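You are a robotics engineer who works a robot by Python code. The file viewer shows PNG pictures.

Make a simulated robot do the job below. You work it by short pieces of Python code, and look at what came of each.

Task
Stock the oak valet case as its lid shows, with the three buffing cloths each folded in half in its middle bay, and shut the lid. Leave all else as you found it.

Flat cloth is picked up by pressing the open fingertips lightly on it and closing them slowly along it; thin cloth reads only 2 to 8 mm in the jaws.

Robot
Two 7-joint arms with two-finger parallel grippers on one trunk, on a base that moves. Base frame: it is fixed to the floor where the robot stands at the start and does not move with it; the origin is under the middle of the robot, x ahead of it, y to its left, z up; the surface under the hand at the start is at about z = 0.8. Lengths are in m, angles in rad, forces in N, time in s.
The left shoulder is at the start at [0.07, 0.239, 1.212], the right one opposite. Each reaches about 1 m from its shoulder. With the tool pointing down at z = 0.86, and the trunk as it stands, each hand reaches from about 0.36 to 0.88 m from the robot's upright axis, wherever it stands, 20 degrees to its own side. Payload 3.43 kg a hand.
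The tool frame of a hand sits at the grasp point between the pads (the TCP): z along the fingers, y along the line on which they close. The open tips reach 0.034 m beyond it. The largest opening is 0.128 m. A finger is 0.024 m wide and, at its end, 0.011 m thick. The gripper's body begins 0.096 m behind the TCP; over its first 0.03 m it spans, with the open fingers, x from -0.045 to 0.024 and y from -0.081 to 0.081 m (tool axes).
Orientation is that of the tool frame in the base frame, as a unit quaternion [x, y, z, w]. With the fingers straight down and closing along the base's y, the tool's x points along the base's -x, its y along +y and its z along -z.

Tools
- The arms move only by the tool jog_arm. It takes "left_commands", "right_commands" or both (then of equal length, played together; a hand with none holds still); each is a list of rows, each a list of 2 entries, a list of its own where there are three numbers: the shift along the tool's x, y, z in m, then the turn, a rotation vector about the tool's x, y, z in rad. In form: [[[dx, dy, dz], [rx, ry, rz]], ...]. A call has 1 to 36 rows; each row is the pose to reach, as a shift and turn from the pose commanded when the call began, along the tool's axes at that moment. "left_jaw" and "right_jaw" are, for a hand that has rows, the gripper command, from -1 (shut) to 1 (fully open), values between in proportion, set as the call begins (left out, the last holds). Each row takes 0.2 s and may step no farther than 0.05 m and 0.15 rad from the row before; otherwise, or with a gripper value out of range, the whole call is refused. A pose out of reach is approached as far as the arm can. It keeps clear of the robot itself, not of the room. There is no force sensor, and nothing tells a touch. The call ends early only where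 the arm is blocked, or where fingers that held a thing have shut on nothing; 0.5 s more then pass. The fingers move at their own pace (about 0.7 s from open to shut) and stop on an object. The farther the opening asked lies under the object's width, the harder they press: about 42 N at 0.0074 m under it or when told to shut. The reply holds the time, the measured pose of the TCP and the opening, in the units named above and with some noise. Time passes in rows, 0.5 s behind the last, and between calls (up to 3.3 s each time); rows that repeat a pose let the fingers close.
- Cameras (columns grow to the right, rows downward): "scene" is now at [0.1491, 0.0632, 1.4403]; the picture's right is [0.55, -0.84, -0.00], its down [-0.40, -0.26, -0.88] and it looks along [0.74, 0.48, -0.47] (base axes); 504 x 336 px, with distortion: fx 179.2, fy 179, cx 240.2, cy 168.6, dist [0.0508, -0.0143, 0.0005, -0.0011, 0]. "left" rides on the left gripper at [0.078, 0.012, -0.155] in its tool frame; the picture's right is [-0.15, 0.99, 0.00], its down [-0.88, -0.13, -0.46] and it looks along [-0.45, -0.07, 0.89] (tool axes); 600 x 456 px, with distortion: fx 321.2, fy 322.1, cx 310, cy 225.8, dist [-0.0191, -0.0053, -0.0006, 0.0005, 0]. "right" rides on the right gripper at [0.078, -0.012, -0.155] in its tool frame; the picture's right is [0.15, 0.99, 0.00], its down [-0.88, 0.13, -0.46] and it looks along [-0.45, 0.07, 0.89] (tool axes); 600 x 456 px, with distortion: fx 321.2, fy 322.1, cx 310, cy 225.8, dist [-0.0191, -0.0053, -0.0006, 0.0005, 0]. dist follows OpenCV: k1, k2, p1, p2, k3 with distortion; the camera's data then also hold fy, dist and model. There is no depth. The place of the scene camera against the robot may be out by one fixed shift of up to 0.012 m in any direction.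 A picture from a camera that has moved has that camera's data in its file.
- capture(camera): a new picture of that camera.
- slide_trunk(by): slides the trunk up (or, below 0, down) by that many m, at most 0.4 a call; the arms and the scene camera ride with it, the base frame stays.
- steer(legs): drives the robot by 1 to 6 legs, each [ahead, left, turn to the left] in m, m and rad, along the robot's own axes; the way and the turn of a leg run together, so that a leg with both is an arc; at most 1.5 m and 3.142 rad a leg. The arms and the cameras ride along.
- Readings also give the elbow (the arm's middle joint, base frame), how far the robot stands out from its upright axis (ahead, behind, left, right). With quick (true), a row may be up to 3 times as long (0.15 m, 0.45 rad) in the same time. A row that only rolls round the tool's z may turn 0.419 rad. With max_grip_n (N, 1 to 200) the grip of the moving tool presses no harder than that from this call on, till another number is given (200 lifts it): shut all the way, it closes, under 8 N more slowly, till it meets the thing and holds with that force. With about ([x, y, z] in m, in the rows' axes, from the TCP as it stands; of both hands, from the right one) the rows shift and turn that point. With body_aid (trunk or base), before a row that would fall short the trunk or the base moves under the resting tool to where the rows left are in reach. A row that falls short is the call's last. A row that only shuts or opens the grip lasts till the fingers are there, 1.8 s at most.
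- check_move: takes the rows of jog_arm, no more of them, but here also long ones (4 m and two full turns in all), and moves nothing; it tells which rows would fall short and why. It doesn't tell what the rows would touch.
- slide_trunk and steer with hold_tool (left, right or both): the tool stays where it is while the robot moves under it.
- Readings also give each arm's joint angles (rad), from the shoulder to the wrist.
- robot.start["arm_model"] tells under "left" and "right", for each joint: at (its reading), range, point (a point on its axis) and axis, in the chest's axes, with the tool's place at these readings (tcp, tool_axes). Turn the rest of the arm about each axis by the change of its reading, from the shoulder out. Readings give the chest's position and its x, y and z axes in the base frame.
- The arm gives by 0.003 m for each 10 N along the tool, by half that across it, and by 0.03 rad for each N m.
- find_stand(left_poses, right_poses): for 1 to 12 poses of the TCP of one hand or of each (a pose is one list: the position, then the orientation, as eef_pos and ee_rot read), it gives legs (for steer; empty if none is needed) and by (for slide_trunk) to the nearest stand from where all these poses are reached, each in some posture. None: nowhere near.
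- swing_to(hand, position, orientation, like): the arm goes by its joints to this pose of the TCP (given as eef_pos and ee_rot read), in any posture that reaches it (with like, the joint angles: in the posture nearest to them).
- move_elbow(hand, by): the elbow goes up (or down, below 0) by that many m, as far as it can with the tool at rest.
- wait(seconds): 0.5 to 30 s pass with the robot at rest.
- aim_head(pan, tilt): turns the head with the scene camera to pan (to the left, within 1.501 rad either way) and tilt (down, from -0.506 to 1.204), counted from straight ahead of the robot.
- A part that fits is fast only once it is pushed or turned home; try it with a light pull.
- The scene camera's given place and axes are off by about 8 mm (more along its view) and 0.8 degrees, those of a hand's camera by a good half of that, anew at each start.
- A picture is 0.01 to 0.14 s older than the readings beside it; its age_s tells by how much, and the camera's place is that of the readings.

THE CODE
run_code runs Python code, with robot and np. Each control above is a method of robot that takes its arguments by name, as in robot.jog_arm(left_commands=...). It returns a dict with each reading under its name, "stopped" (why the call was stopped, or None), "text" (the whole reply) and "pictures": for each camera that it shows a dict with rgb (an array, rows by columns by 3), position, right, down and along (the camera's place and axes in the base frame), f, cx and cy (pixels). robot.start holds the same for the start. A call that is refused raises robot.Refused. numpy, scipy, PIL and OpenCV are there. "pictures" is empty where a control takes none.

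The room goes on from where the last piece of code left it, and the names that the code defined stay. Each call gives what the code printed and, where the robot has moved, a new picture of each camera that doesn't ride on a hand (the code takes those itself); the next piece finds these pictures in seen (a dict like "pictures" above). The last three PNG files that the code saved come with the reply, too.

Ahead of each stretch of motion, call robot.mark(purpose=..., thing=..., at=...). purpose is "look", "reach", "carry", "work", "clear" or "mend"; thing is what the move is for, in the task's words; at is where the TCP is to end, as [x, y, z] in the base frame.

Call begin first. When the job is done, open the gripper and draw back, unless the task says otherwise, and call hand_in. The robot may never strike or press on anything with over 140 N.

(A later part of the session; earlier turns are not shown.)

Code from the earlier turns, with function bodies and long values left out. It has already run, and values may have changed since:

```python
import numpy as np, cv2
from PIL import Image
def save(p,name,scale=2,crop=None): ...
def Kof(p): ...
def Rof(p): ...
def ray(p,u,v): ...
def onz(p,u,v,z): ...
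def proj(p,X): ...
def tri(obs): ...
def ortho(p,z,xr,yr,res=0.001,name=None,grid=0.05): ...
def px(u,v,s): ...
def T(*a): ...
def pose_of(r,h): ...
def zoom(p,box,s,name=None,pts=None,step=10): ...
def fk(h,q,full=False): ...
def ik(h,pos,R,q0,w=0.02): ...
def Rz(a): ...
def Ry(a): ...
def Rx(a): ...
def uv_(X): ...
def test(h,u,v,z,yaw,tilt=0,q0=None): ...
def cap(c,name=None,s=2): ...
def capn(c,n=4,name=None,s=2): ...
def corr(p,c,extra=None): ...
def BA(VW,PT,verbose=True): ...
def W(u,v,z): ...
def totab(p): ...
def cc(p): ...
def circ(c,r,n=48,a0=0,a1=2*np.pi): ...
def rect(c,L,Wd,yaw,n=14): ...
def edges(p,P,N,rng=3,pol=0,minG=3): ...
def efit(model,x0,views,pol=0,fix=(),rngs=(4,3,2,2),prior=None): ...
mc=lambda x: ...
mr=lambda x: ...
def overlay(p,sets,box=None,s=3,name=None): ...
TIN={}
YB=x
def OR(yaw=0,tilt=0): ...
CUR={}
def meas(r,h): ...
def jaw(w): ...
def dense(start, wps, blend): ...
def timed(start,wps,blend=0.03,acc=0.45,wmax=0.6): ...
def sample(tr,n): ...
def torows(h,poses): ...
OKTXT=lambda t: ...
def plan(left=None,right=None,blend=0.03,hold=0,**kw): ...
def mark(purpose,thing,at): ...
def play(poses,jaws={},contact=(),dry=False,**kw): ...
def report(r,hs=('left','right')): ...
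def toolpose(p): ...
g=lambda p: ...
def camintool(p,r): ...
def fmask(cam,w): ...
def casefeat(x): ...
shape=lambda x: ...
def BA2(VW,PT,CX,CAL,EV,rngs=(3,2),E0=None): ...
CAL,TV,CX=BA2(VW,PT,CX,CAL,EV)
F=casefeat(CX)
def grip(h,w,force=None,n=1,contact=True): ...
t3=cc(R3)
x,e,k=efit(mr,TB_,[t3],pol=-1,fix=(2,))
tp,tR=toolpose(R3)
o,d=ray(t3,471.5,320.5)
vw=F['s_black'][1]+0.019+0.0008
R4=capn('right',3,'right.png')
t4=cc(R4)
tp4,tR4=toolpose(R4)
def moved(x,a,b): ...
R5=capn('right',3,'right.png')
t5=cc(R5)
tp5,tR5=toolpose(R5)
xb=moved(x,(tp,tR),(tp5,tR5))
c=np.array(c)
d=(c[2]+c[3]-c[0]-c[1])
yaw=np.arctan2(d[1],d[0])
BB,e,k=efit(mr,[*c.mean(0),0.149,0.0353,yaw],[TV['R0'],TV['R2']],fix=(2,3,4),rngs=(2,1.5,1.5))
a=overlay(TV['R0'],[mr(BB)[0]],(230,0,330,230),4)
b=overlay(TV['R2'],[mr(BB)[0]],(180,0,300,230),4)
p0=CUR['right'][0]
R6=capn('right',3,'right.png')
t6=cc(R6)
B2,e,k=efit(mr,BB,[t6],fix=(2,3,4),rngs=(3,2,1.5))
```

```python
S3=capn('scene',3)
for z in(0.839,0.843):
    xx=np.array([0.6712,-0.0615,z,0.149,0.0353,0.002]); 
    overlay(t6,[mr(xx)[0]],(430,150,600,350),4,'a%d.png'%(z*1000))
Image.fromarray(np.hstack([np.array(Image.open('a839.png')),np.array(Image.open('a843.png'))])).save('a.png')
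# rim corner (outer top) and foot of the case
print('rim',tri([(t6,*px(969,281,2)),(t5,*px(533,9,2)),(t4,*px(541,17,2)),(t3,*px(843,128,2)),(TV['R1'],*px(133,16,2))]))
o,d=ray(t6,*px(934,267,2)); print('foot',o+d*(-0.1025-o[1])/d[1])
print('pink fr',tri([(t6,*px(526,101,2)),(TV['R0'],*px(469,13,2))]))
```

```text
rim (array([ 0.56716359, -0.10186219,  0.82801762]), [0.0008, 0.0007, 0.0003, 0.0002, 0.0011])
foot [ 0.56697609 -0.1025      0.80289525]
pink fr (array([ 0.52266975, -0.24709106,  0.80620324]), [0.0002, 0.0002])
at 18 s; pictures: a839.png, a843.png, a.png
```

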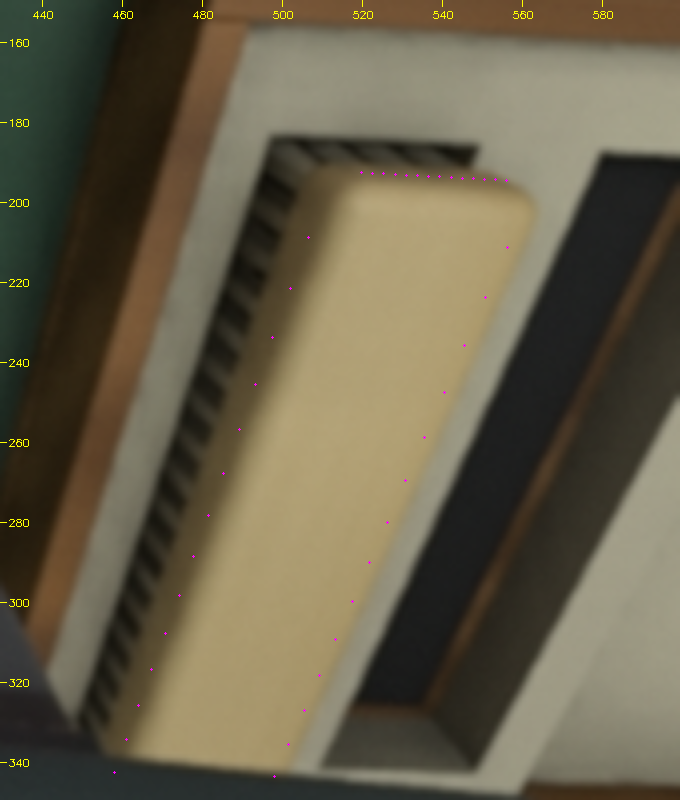

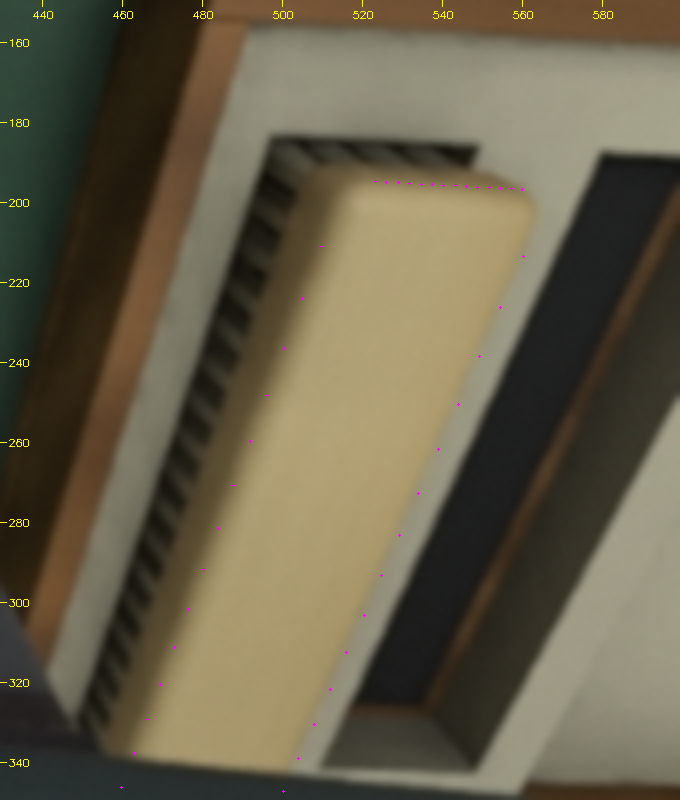

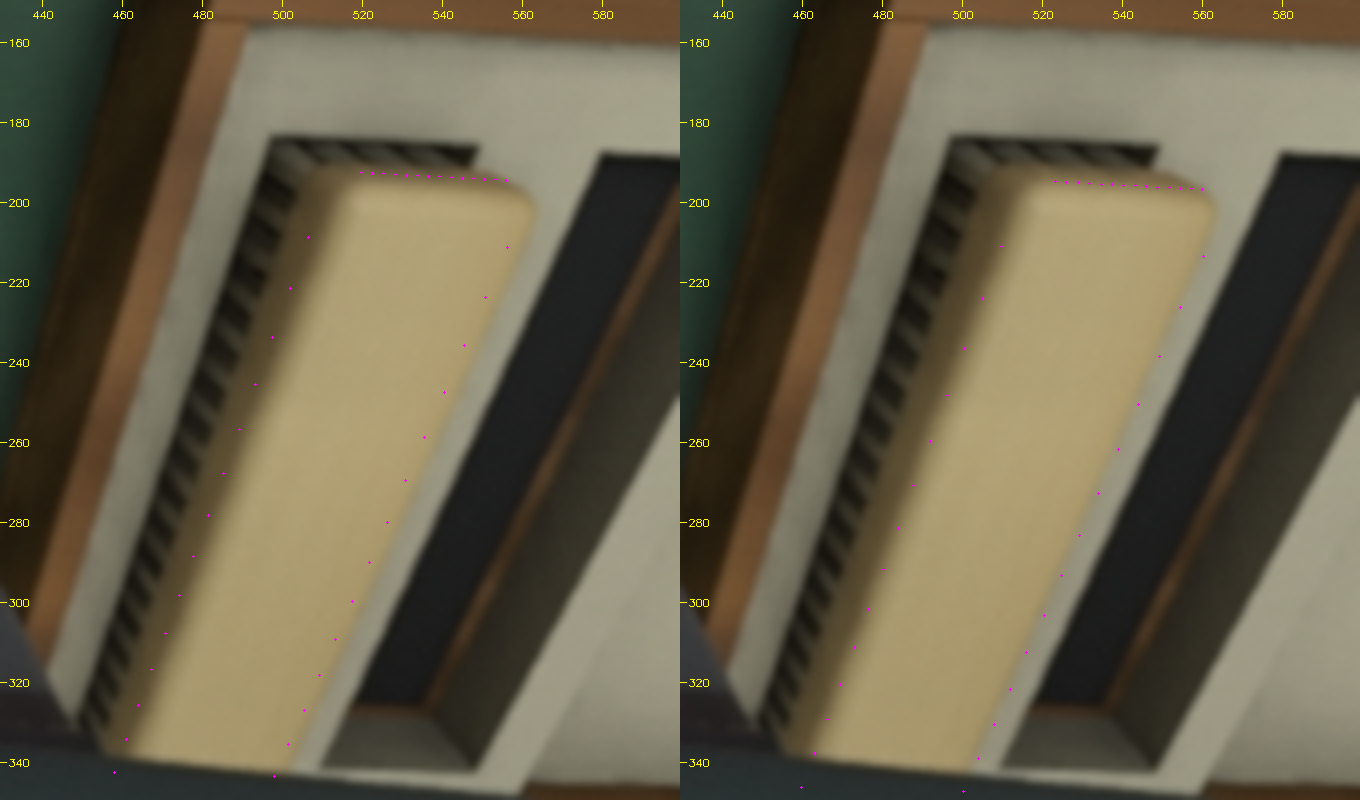

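```python
r=play(plan(right=[((0.6108,-0.2105,0.8590),OR(-0.092),0.08)]))
rg=grip('right',None,20); CUR['right']=meas(rg,'right')
R7=capn('right',3); t7=cc(R7); a7=toolpose(R7)
B3,e,k=efit(mr,B2,[t7],fix=(2,3,4),rngs=(3,2,1.5)); print(B3.round(4),e,k,a7[0])
mark('carry','black brush',(0.6713,-0.0007,0.865))
p0=CUR['right'][0]
r=play(plan(right=[((p0[0],p0[1],0.925),OR(-0.092),0.14),((0.6713,-0.0007,0.925),OR(0.004),0.2),((0.6713,-0.0007,0.893),OR(0.004),0.08)],blend=0.02))
R8=capn('right',3,'right.png'); t8=cc(R8); a8=toolpose(R8)
xb=moved(B3,a7,a8); print('pred',xb.round(4),'seen',efit(mr,xb,[t8],fix=(2,3,4),rngs=(2,1.5),pol=1)[0].round(4))
overlay(t8,[mr(xb)[0]]+[mr(F[n])[0] for n in('s_black',)],(200,50,460,330),3,'a.png')
```

```text
right err mm [ 0.6 -0.2 -0.4] rad [ 0.004  0.001 -0.004]
   right [ 0.6114 -0.2107  0.8586] yaw,tilt,roll [-0.096 -0.001  0.004] w 0.0473 q [1.293, 0.97, -1.457, 1.539, -1.723, 1.447, -2.475]
   t 19.0 stopped None chest z 1.2123
   right [ 0.6113 -0.2103  0.8587] yaw,tilt,roll [-0.094 -0.004  0.001] w 0.0354 q [1.295, 0.969, -1.459, 1.538, -1.723, 1.449, -2.473]
   t 20.1 stopped None chest z 1.2123
[ 0.6109 -0.2105  0.834   0.149   0.0353 -0.1006] 0.3 47 [ 0.61123119 -0.21047137  0.85867998]
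right err mm [-0.5  0.1  0.1] rad [ 0.002 -0.002  0.   ]
   right [ 6.708e-01 -6.000e-04  8.931e-01] yaw,tilt,roll [0.004 0.002 0.002] w 0.0353 q [1.377, 0.572, -1.464, 1.433, -1.733, 1.545, -2.29]
   t 23.4 stopped None chest z 1.2131
pred [ 6.706e-01 -6.000e-04  8.685e-01  1.490e-01  3.530e-02 -5.000e-04] seen [ 6.706e-01 -7.000e-04  8.685e-01  1.490e-01  3.530e-02  7.800e-03]
at 23 s; pictures: scene, right.png, a.png
```

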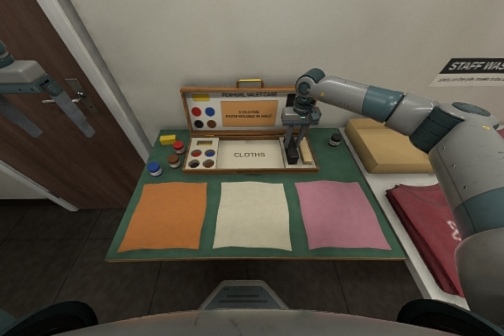

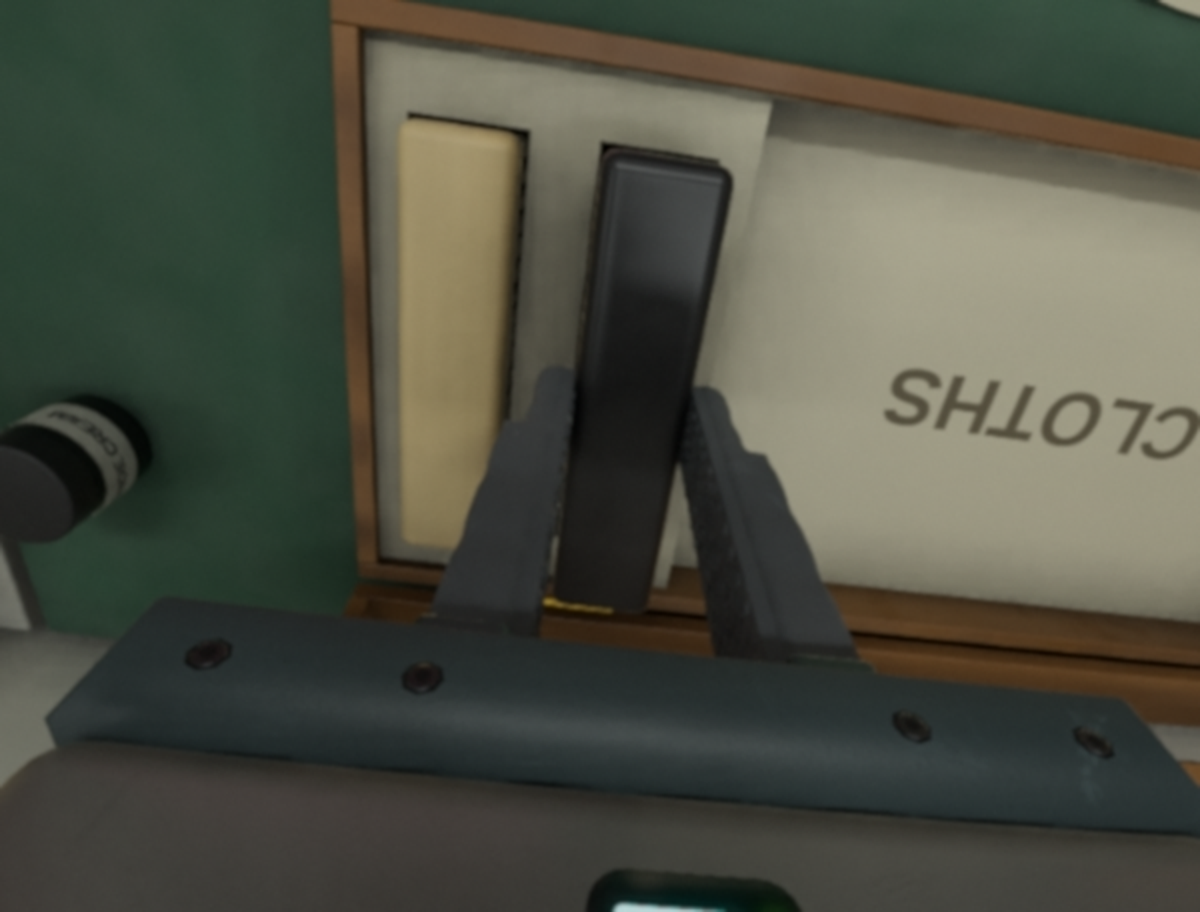

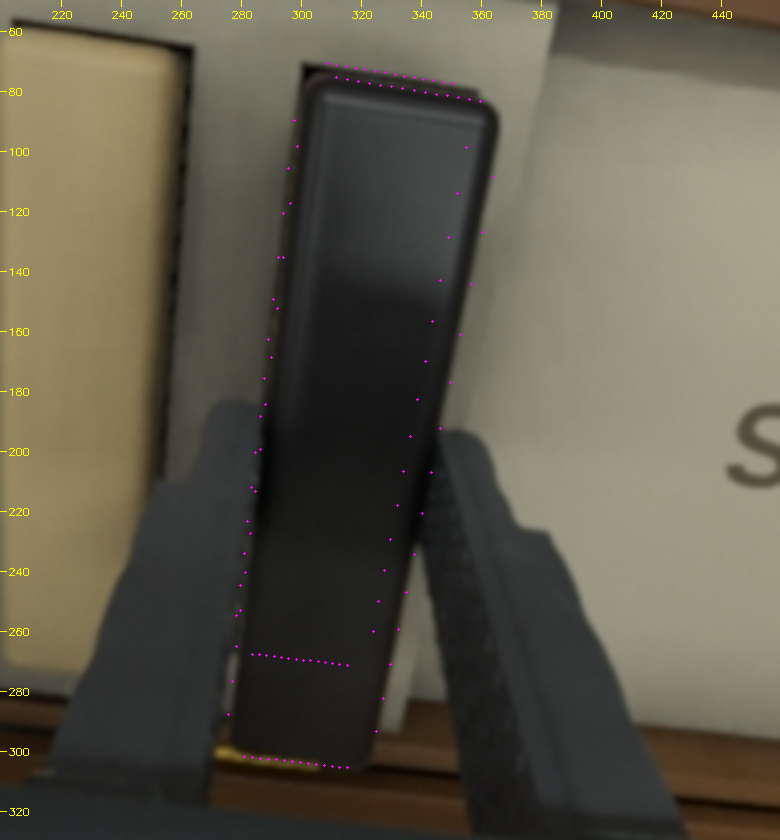

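```python
r=play(plan(right=[((0.6715,-0.0007,0.8645),OR(0.004),0.04)]),contact=('right',))
R9=capn('right',3,'right.png')
x,e,k=efit(mc,[0.7414,-0.2225,0.843,0.0218],[TV['R0'],t4,t5],fix=(3,),rngs=(3,2,1.5)); TIN['black']=x; print(x.round(4),e,k)
ims=[overlay(p,[mc(x)[0]],None,4) for p in(TV['R0'],t4,t5)]
def hcat(ims,name):
    H=max(i.shape[0] for i in ims); Image.fromarray(np.hstack([np.pad(i,((0,H-i.shape[0]),(0,4),(0,0))) for i in ims])).save(name)
hcat(ims,'a.png')
```

```text
right err mm [ 0.4 -0.8  2.2] rad [ 0.002 -0.002  0.   ]
   right [ 0.6719 -0.0015  0.8667] yaw,tilt,roll [0.004 0.002 0.002] w 0.0354 q [1.344, 0.565, -1.477, 1.408, -1.758, 1.506, -2.306]
   t 24.7 stopped None chest z 1.2131
[ 0.7433 -0.2224  0.846   0.0218] 0.27 112
at 25 s; pictures: scene, right.png, a.png
```

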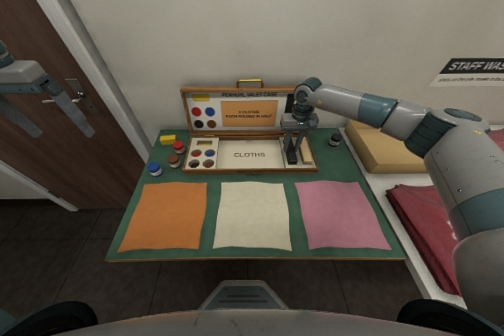

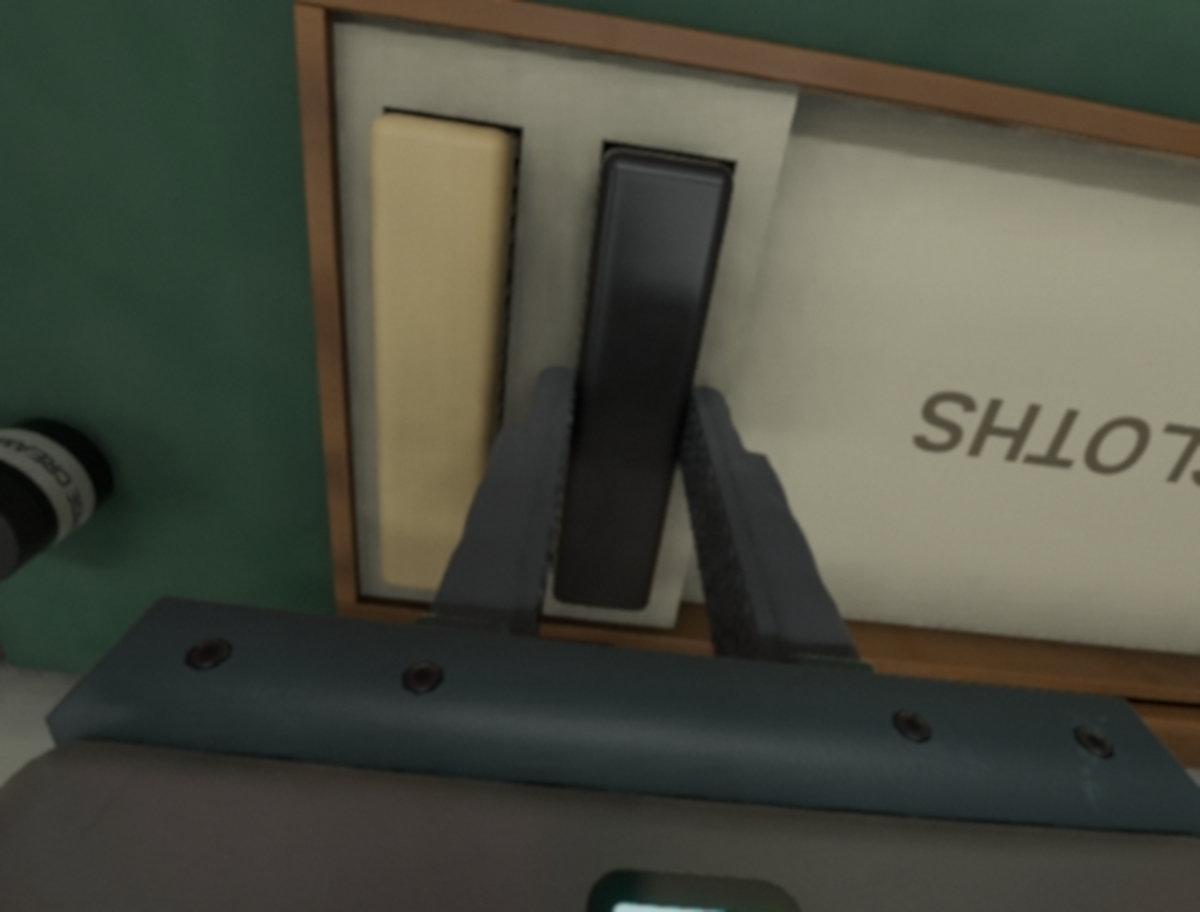

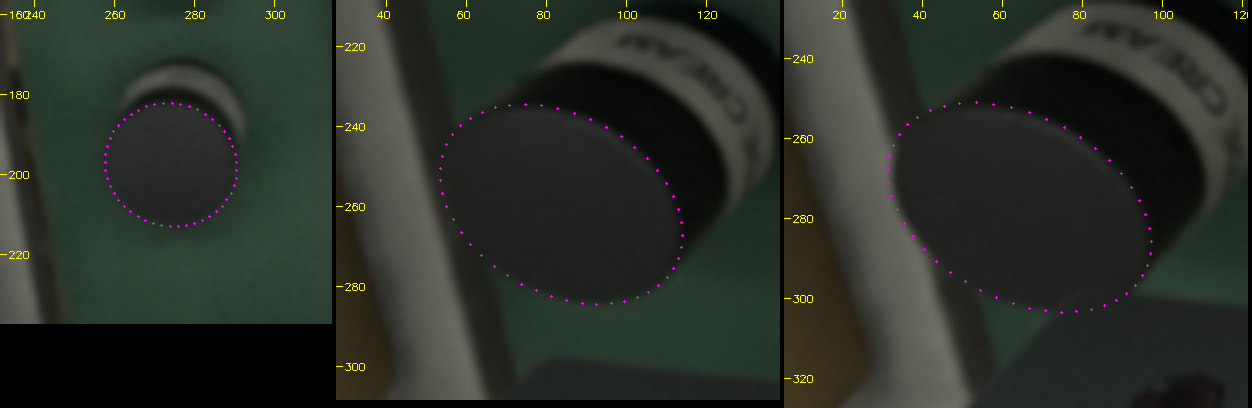

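```python
mark('clear','black brush',(0.6715,-0.0007,0.90))
r=grip('right',0.046)
mark('reach','black tin',(0.7433,-0.2224,0.862))
p0=CUR['right'][0]
r=play(plan(right=[((p0[0],p0[1],0.92),OR(0.004),0.12),((0.69,-0.15,0.925),OR(-0.5),0.2),((0.7433,-0.2224,0.92),OR(-0.8),0.2),((0.7433,-0.2224,0.895),OR(-0.8),0.1)],blend=0.03,wmax=0.7))
R10=capn('right',3,'right.png'); t10=cc(R10)
x,e,k=efit(mc,TIN['black'],[t10],fix=(2,3),rngs=(3,2,1.5)); print(x.round(4),e,k)
hcat([overlay(t10,[mc(x)[0]],None,5)],'a.png')
```

```text
right [ 0.6719 -0.0015  0.8644] yaw,tilt,roll [ 0.004 -0.    -0.   ] w 0.0463 q [1.342, 0.564, -1.478, 1.405, -1.759, 1.504, -2.306]
   t 25.3 stopped None chest z 1.213
right err mm [ 0.1 -1.   0.6] rad [-0.005 -0.004 -0.002]
   right [ 0.7434 -0.2234  0.8956] yaw,tilt,roll [-0.802  0.004 -0.005] w 0.0463 q [1.393, 0.66, -1.408, 0.892, -1.717, 1.517, -2.114]
   t 28.4 stopped None chest z 1.2131
[ 0.7443 -0.2244  0.846   0.0218] 0.36 41
at 28 s; pictures: scene, right.png, a.png
```

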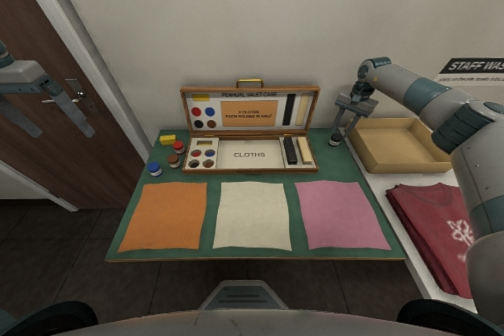

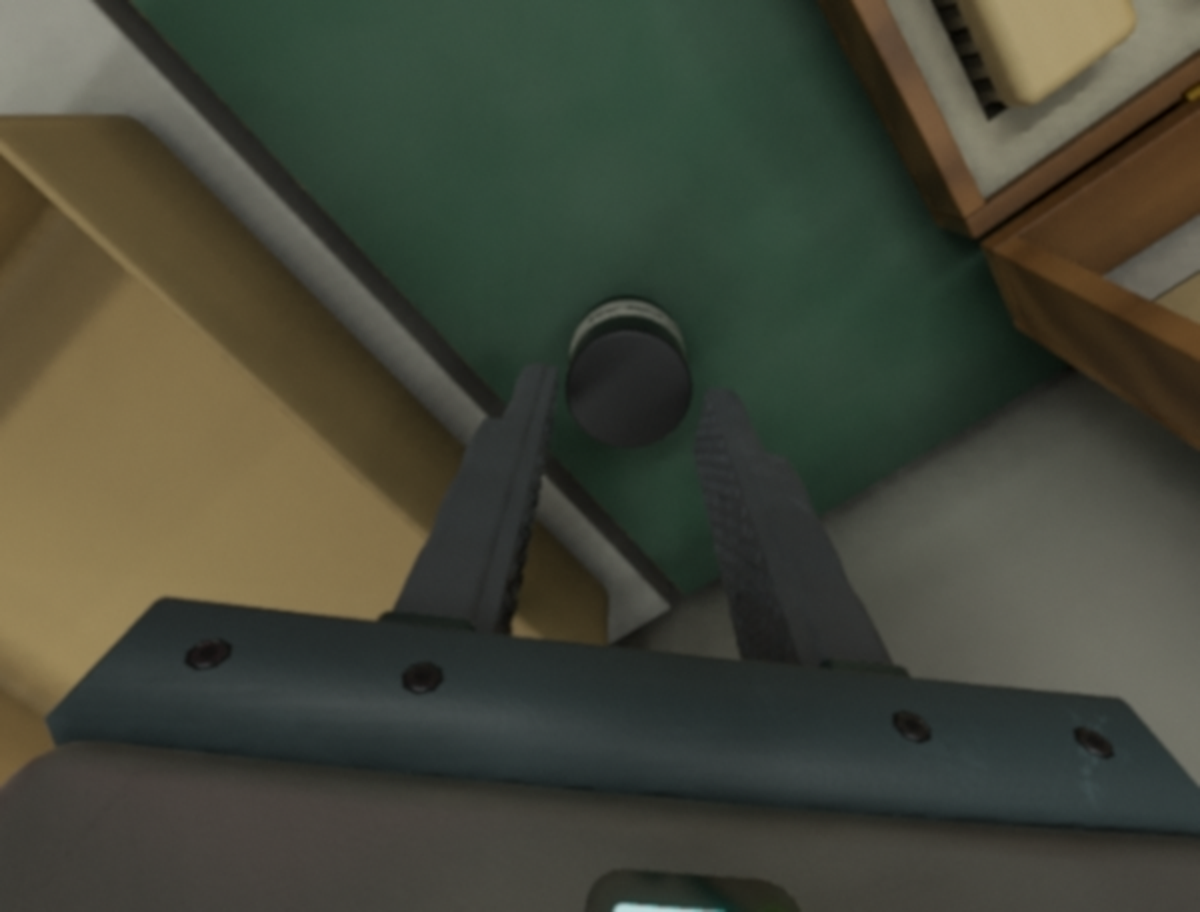

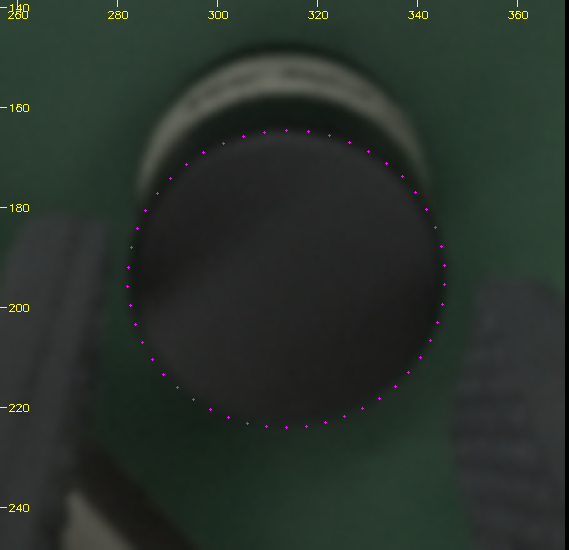

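```python
x,e,k=efit(mc,TIN['black'],[t10,t4,t5],rngs=(3,2,1.5)); print(x.round(4),e,k)
x2,e,k=efit(mc,TIN['black'],[t10,TV['R0']],rngs=(3,2,1.5)); print(x2.round(4),e,k)
for n,vs in dict(blue=['L0','L1'],brown=['L0','R1'],red=['L1','R1']).items():
    y,e,k=efit(mc,TIN[n],[TV[v] for v in vs],rngs=(2,2,1.5)); TIN[n]=y; print('tin',n,y.round(4),e,k)
y,e,k=efit(mr,YB,[TV[v] for v in('L1','R1')],rngs=(2,2,1.5)); YB=y; print('yellow',y.round(4),e,k)
hcat([overlay(p,[mc(x)[0]],None,4) for p in(t10,t4,t5)],'a.png')
```

```text
[ 0.7452 -0.2242  0.8437  0.0218] 0.27 113
[ 0.7426 -0.2225  0.8481  0.022 ] 0.39 76
tin blue [0.573  0.569  0.8474 0.0213] 0.09 95
tin brown [0.6159 0.5007 0.8484 0.0216] 0.23 93
tin red [0.6978 0.4972 0.8478 0.0218] 0.14 96
yellow [0.761  0.5626 0.8308 0.0297 0.0693 0.1476] 0.1 112
at 28 s; pictures: a.png
```

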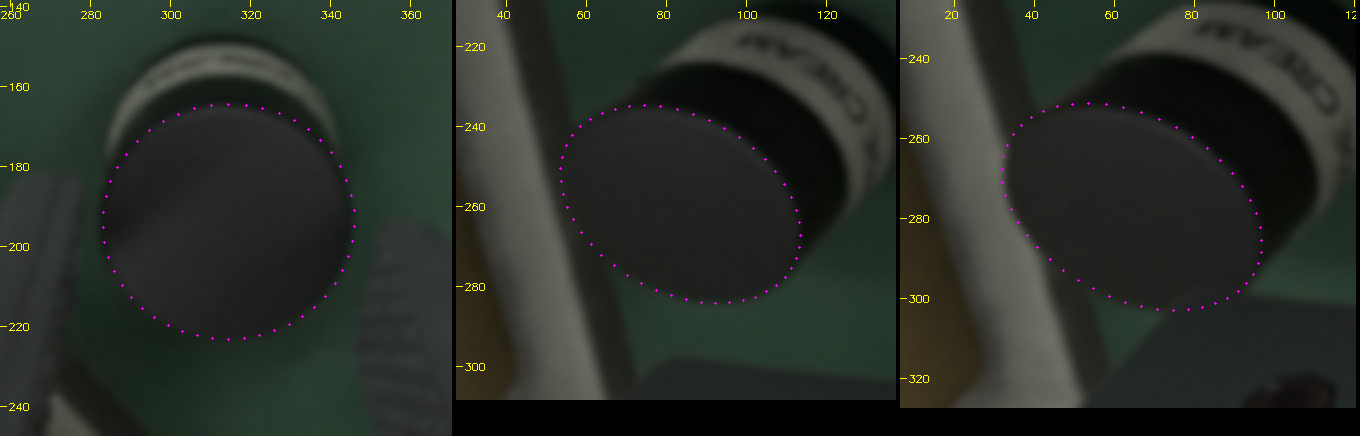

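```python
r=play(plan(right=[((0.744,-0.224,0.863),OR(-0.8),0.05)],acc=0.12),{'right':0.058})
rg=grip('right',None,15); CUR['right']=meas(rg,'right')
R11=capn('right',3); t11=cc(R11); a11=toolpose(R11)
xt,e,k=efit(mc,[0.744,-0.224,0.848,0.0218],[t11],fix=(2,),rngs=(3,2,1.5)); print(xt.round(4),e,k,a11[0])
wb=F['w_black']
mark('carry','black tin',(wb[0],wb[1],0.871))
p0=CUR['right'][0]
r=play(plan(right=[((p0[0],p0[1],0.93),OR(-0.8),0.14),((0.665,-0.16,0.94),OR(-0.8),0.2),((wb[0],wb[1],0.935),OR(-0.8),0.22),((wb[0],wb[1],0.905),OR(-0.8),0.08)],blend=0.03))
R12=capn('right',3,'right.png'); t12=cc(R12); a12=toolpose(R12)
xb=moved(xt,a11,a12); xs=efit(mc,xb,[t12],fix=(2,),rngs=(3,2,1.5))[0]; print('pred',xb.round(4),'seen',xs.round(4))
for n in('w_black','w_brown','w_red','w_blue'): print(n,efit(mc,F[n],[t12],pol=1,fix=(2,3))[0].round(4),F[n].round(4))
overlay(t12,[mc(xs)[0]]+[mc(F[n])[0] for n in('w_black','w_brown','w_red','w_blue')],(200,100,460,320),4,'a.png')
```

```text
right err mm [0.5 0.9 0. ] rad [ 0.004  0.007 -0.002]
   right [ 0.7445 -0.2231  0.863 ] yaw,tilt,roll [-0.802 -0.007  0.004] w 0.0583 q [1.353, 0.63, -1.412, 0.824, -1.716, 1.477, -2.15]
   t 30.0 stopped None chest z 1.2131
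   right [ 0.7442 -0.2233  0.863 ] yaw,tilt,roll [-0.8   -0.008  0.002] w 0.0434 q [1.353, 0.632, -1.412, 0.827, -1.716, 1.475, -2.149]
   t 32.0 stopped None chest z 1.2131
[ 0.7441 -0.2232  0.848   0.0213] 0.3 43 [ 0.74494411 -0.22446625  0.86300568]
right err mm [-2.4 -0.3 -0.3] rad [ 0.003 -0.002 -0.   ]
   right [0.6024 0.4154 0.9047] yaw,tilt,roll [-0.8    0.002  0.003] w 0.0434 q [1.412, -0.246, -1.504, 0.976, -1.761, 1.564, -1.122]
   t 37.6 stopped None chest z 1.2119
pred [0.6024 0.4157 0.8897 0.0213] seen [0.6023 0.4153 0.8897 0.0212]
w_black [0.6048 0.4152 0.823  0.0233] [0.6048 0.4157 0.823  0.0233]
w_brown [0.6053 0.3547 0.823  0.0233] [0.6051 0.355  0.823  0.0233]
w_red [0.6659 0.4155 0.823  0.0233] [0.6665 0.4159 0.823  0.0233]
w_blue [0.6666 0.3551 0.823  0.0233] [0.6667 0.3552 0.823  0.0233]
at 38 s; pictures: scene, right.png, a.png
```

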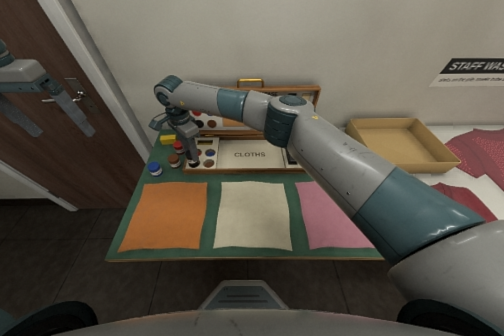

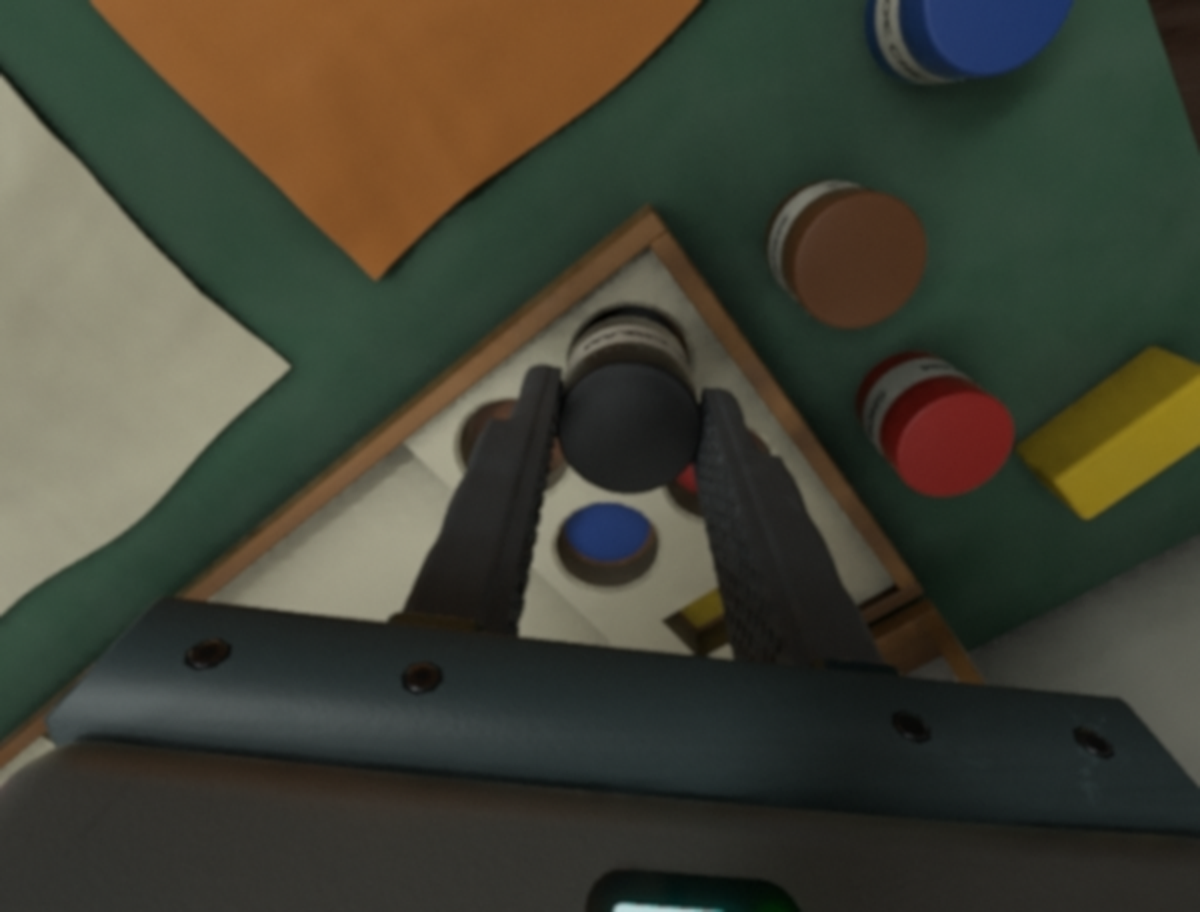

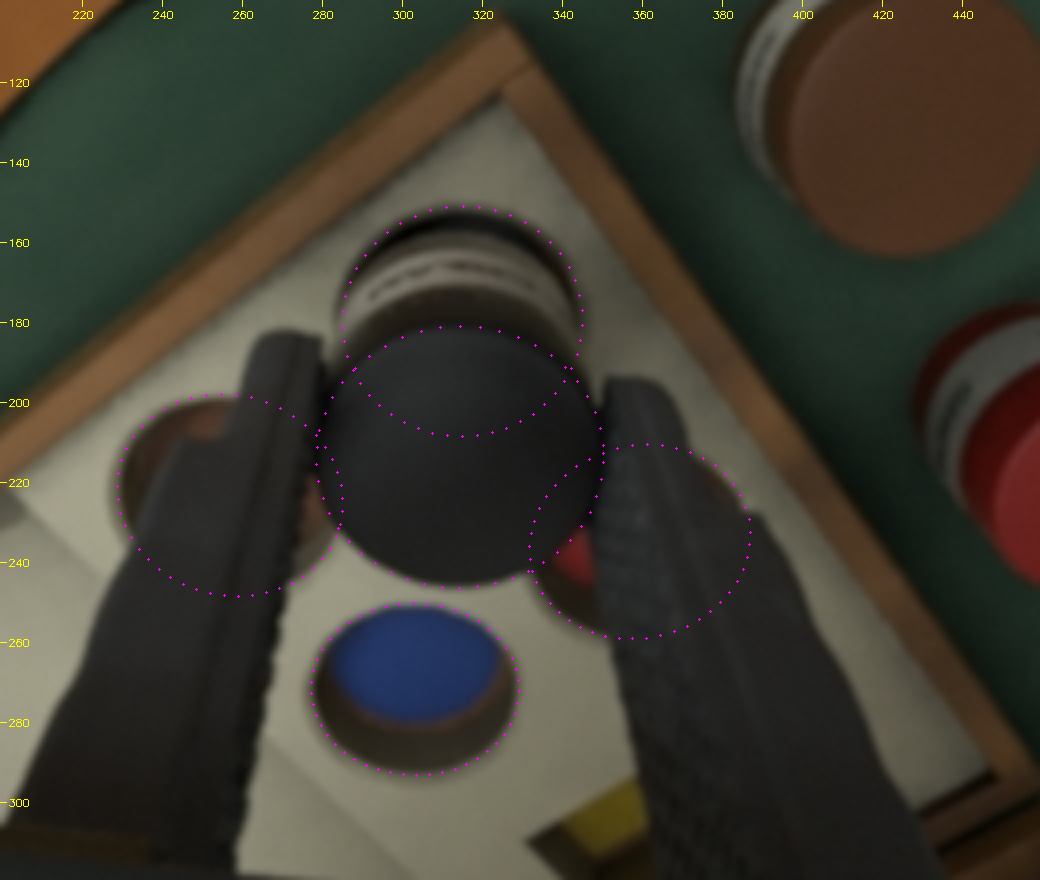

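```python
for n,vs in dict(brown=[TV['L0'],TV['R1'],t12],red=[TV['L1'],TV['R1'],t12]).items():
    y,e,k=efit(mc,TIN[n],vs,rngs=(3,2,1.5)); TIN[n]=y; print('tin',n,y.round(4),e,k)
y,e,k=efit(mr,YB,[TV['L1'],TV['R1'],t12],rngs=(2,2,1.5)); YB=y; print('yellow',y.round(4),e,k)
def T2(*a):
    X,e=tri([(p,*px(u,v,2)) for p,u,v in a]); return X.round(4),e
print('cream fl',T2((t12,292,367),(TV['L0'],477,153),(TV['L1'],116,356),(TV['R1'],851,45)))
print('orange fr',T2((t12,378,281),(TV['L0'],557,115),(TV['L1'],180,342),(TV['R1'],944,58)))
print('case FL',T2((t12,651,204),(TV['L0'],734,125),(TV['R1'],1098,169)))
print('yellow foot',T2((t12,1152,346),(TV['L0'],974,307),(TV['L1'],547,544)))
zoom(t12,(370,70,600,280),5,'a.png',np.concatenate([proj(t12,mc(TIN[n])[0][::2]) for n in('brown','red')]+[proj(t12,mr(YB)[0][::2])]))
```

```text
tin brown [0.6158 0.4999 0.8495 0.0214] 0.21 142
tin red [0.6978 0.4966 0.848  0.0218] 0.21 143
yellow [0.7608 0.5621 0.831  0.0299 0.07   0.1476] 0.13 151
cream fl (array([0.5236, 0.2978, 0.8039]), [0.0004, 0.0009, 0.0004, 0.0006])
orange fr (array([0.5212, 0.3544, 0.8051]), [0.0008, 0.0006, 0.001, 0.0])
case FL (array([0.5641, 0.4564, 0.8297]), [0.0017, 0.001, 0.0009])
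yellow foot (array([0.7417, 0.5931, 0.8005]), [0.0006, 0.0004, 0.0006])
at 38 s; pictures: a.png
```

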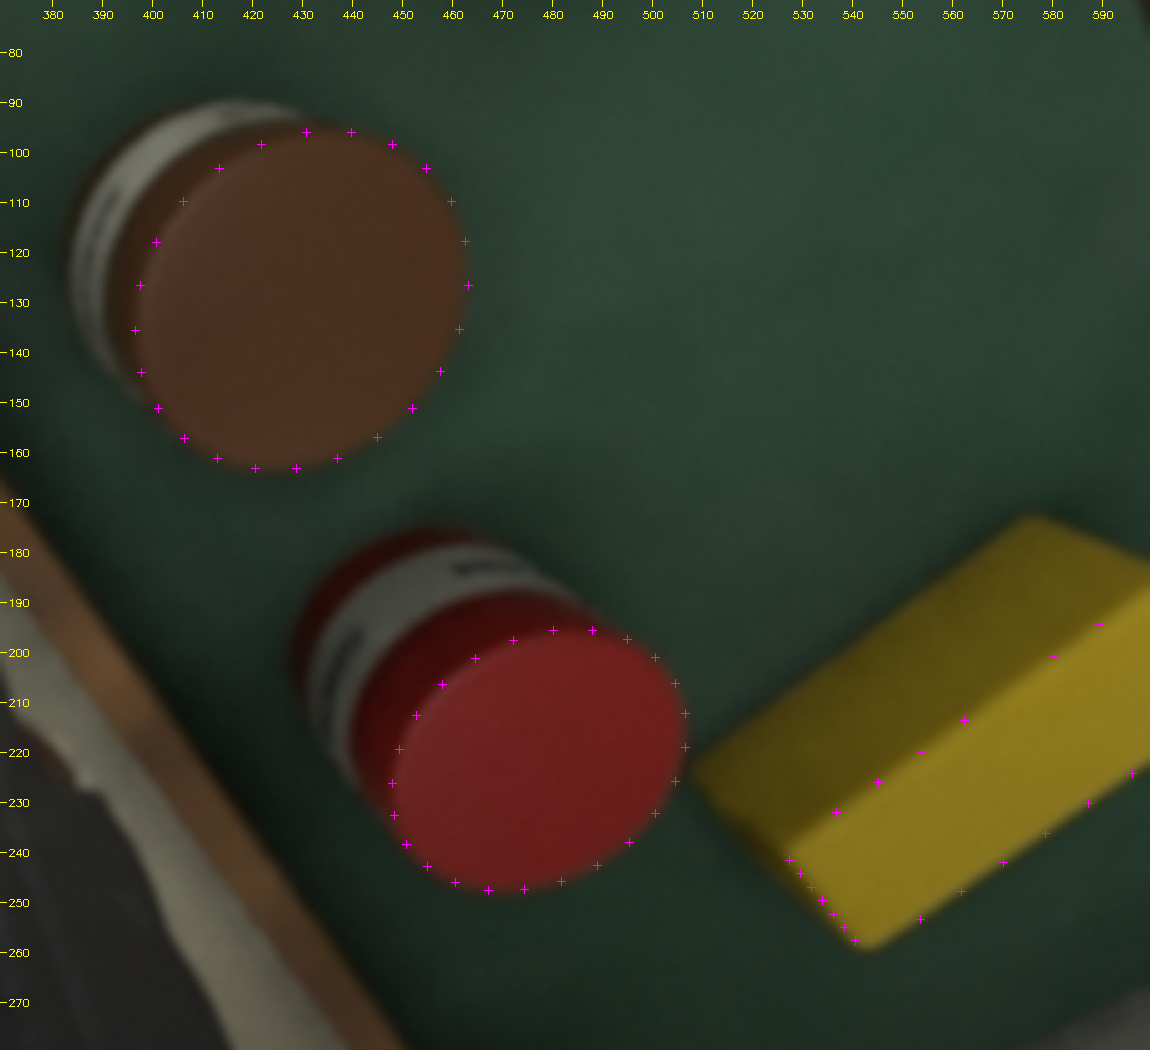

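```python
r=play(plan(right=[((0.6048,0.4155,0.894),OR(-0.8),0.04),((0.6048,0.4155,0.8705),OR(-0.8),0.04)],blend=0.004),contact=('right',))
R13=capn('right',3,'right.png'); t13=cc(R13); a13=toolpose(R13)
xb=moved(xt,a11,a13); xs=efit(mc,xb,[t13],fix=(2,),rngs=(3,2,1.5))[0]; print('pred',xb.round(4),'seen',xs.round(4))
```

```text
right err mm [ 0.7 -0.3  0.7] rad [-0.005 -0.002 -0.   ]
   right [0.6055 0.4152 0.8712] yaw,tilt,roll [-0.8    0.002 -0.005] w 0.0434 q [1.372, -0.265, -1.536, 0.918, -1.782, 1.525, -1.154]
   t 39.1 stopped None chest z 1.212
pred [0.6055 0.4155 0.8563 0.0213] seen [0.6054 0.4147 0.8563 0.0209]
at 39 s; pictures: scene, right.png
```

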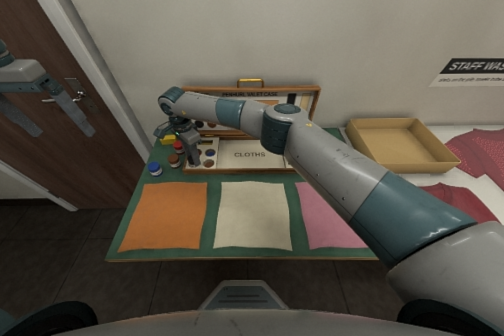

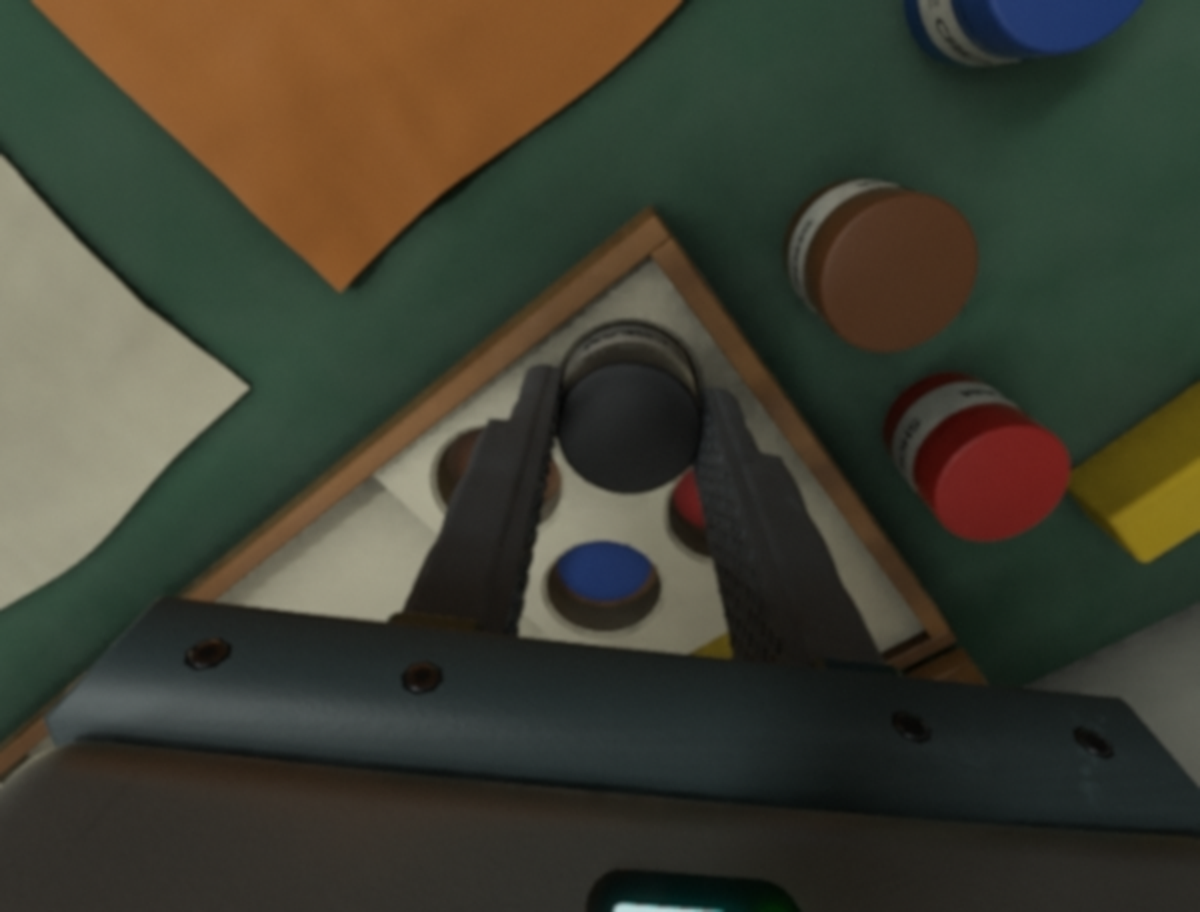

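```python
mark('clear','black tin',(0.39,0.075,0.97))
r=grip('right',0.056)
p0=CUR['right'][0]
r=play(plan(right=[((p0[0],p0[1],0.945),OR(-0.8),0.14),((0.39,0.075,0.97),OR(-np.pi/2),0.22)],blend=0.035))
R14=capn('right',3,'right.png')
mark('reach','yellow block',(0.7608,0.5623,0.852))
CUR['left']=meas(r,'left')
r=play(plan(left=[((0.7608,0.5623,0.93),OR(0.1476),0.22),((0.7608,0.5623,0.888),OR(0.1476),0.1)],blend=0.025),{'left':0.086})
L2=capn('left',3,'left.png'); l2=cc(L2)
y,e,k=efit(mr,YB,[l2],fix=(2,),rngs=(3,2,1.5)); print('yellow',y.round(4),e,k)
print('slot',efit(mr,F['s_yellow'],[l2],pol=1,fix=(2,3,4))[0].round(4),F['s_yellow'].round(4))
overlay(l2,[mr(y)[0],mr(F['s_yellow'])[0],mc(TIN['red'])[0]],(0,60,420,330),3,'a.png')
```

```text
right [0.6047 0.4155 0.8709] yaw,tilt,roll [-0.8    0.001 -0.007] w 0.0565 q [1.372, -0.265, -1.538, 0.918, -1.782, 1.525, -1.152]
   t 39.6 stopped None chest z 1.2119
right err mm [ 0.6 -0.4  1. ] rad [-0.003 -0.003  0.005]
   right [0.3906 0.0746 0.971 ] yaw,tilt,roll [-1.565  0.003 -0.003] w 0.0565 q [1.419, 0.641, -1.407, 2.389, -1.609, 1.712, 0.162]
   t 43.6 stopped None chest z 1.2123
left err mm [-0.2 -1.2  1.7] rad [0.    0.    0.002]
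   left [0.7606 0.5611 0.8897] yaw,tilt,roll [ 0.15 -0.   -0.  ] w 0.0863 q [1.595, 0.515, -1.951, 0.878, 1.827, -1.3, 0.471]
   t 47.1 stopped None chest z 1.2121
yellow [0.7623 0.5634 0.831  0.0293 0.0687 0.1452] 0.08 56
slot [0.7336 0.3859 0.823  0.0326 0.0725 0.0061] [0.7323 0.3862 0.823  0.0326 0.0725 0.0037]
at 47 s; pictures: scene, right.png, left.png, a.png
```

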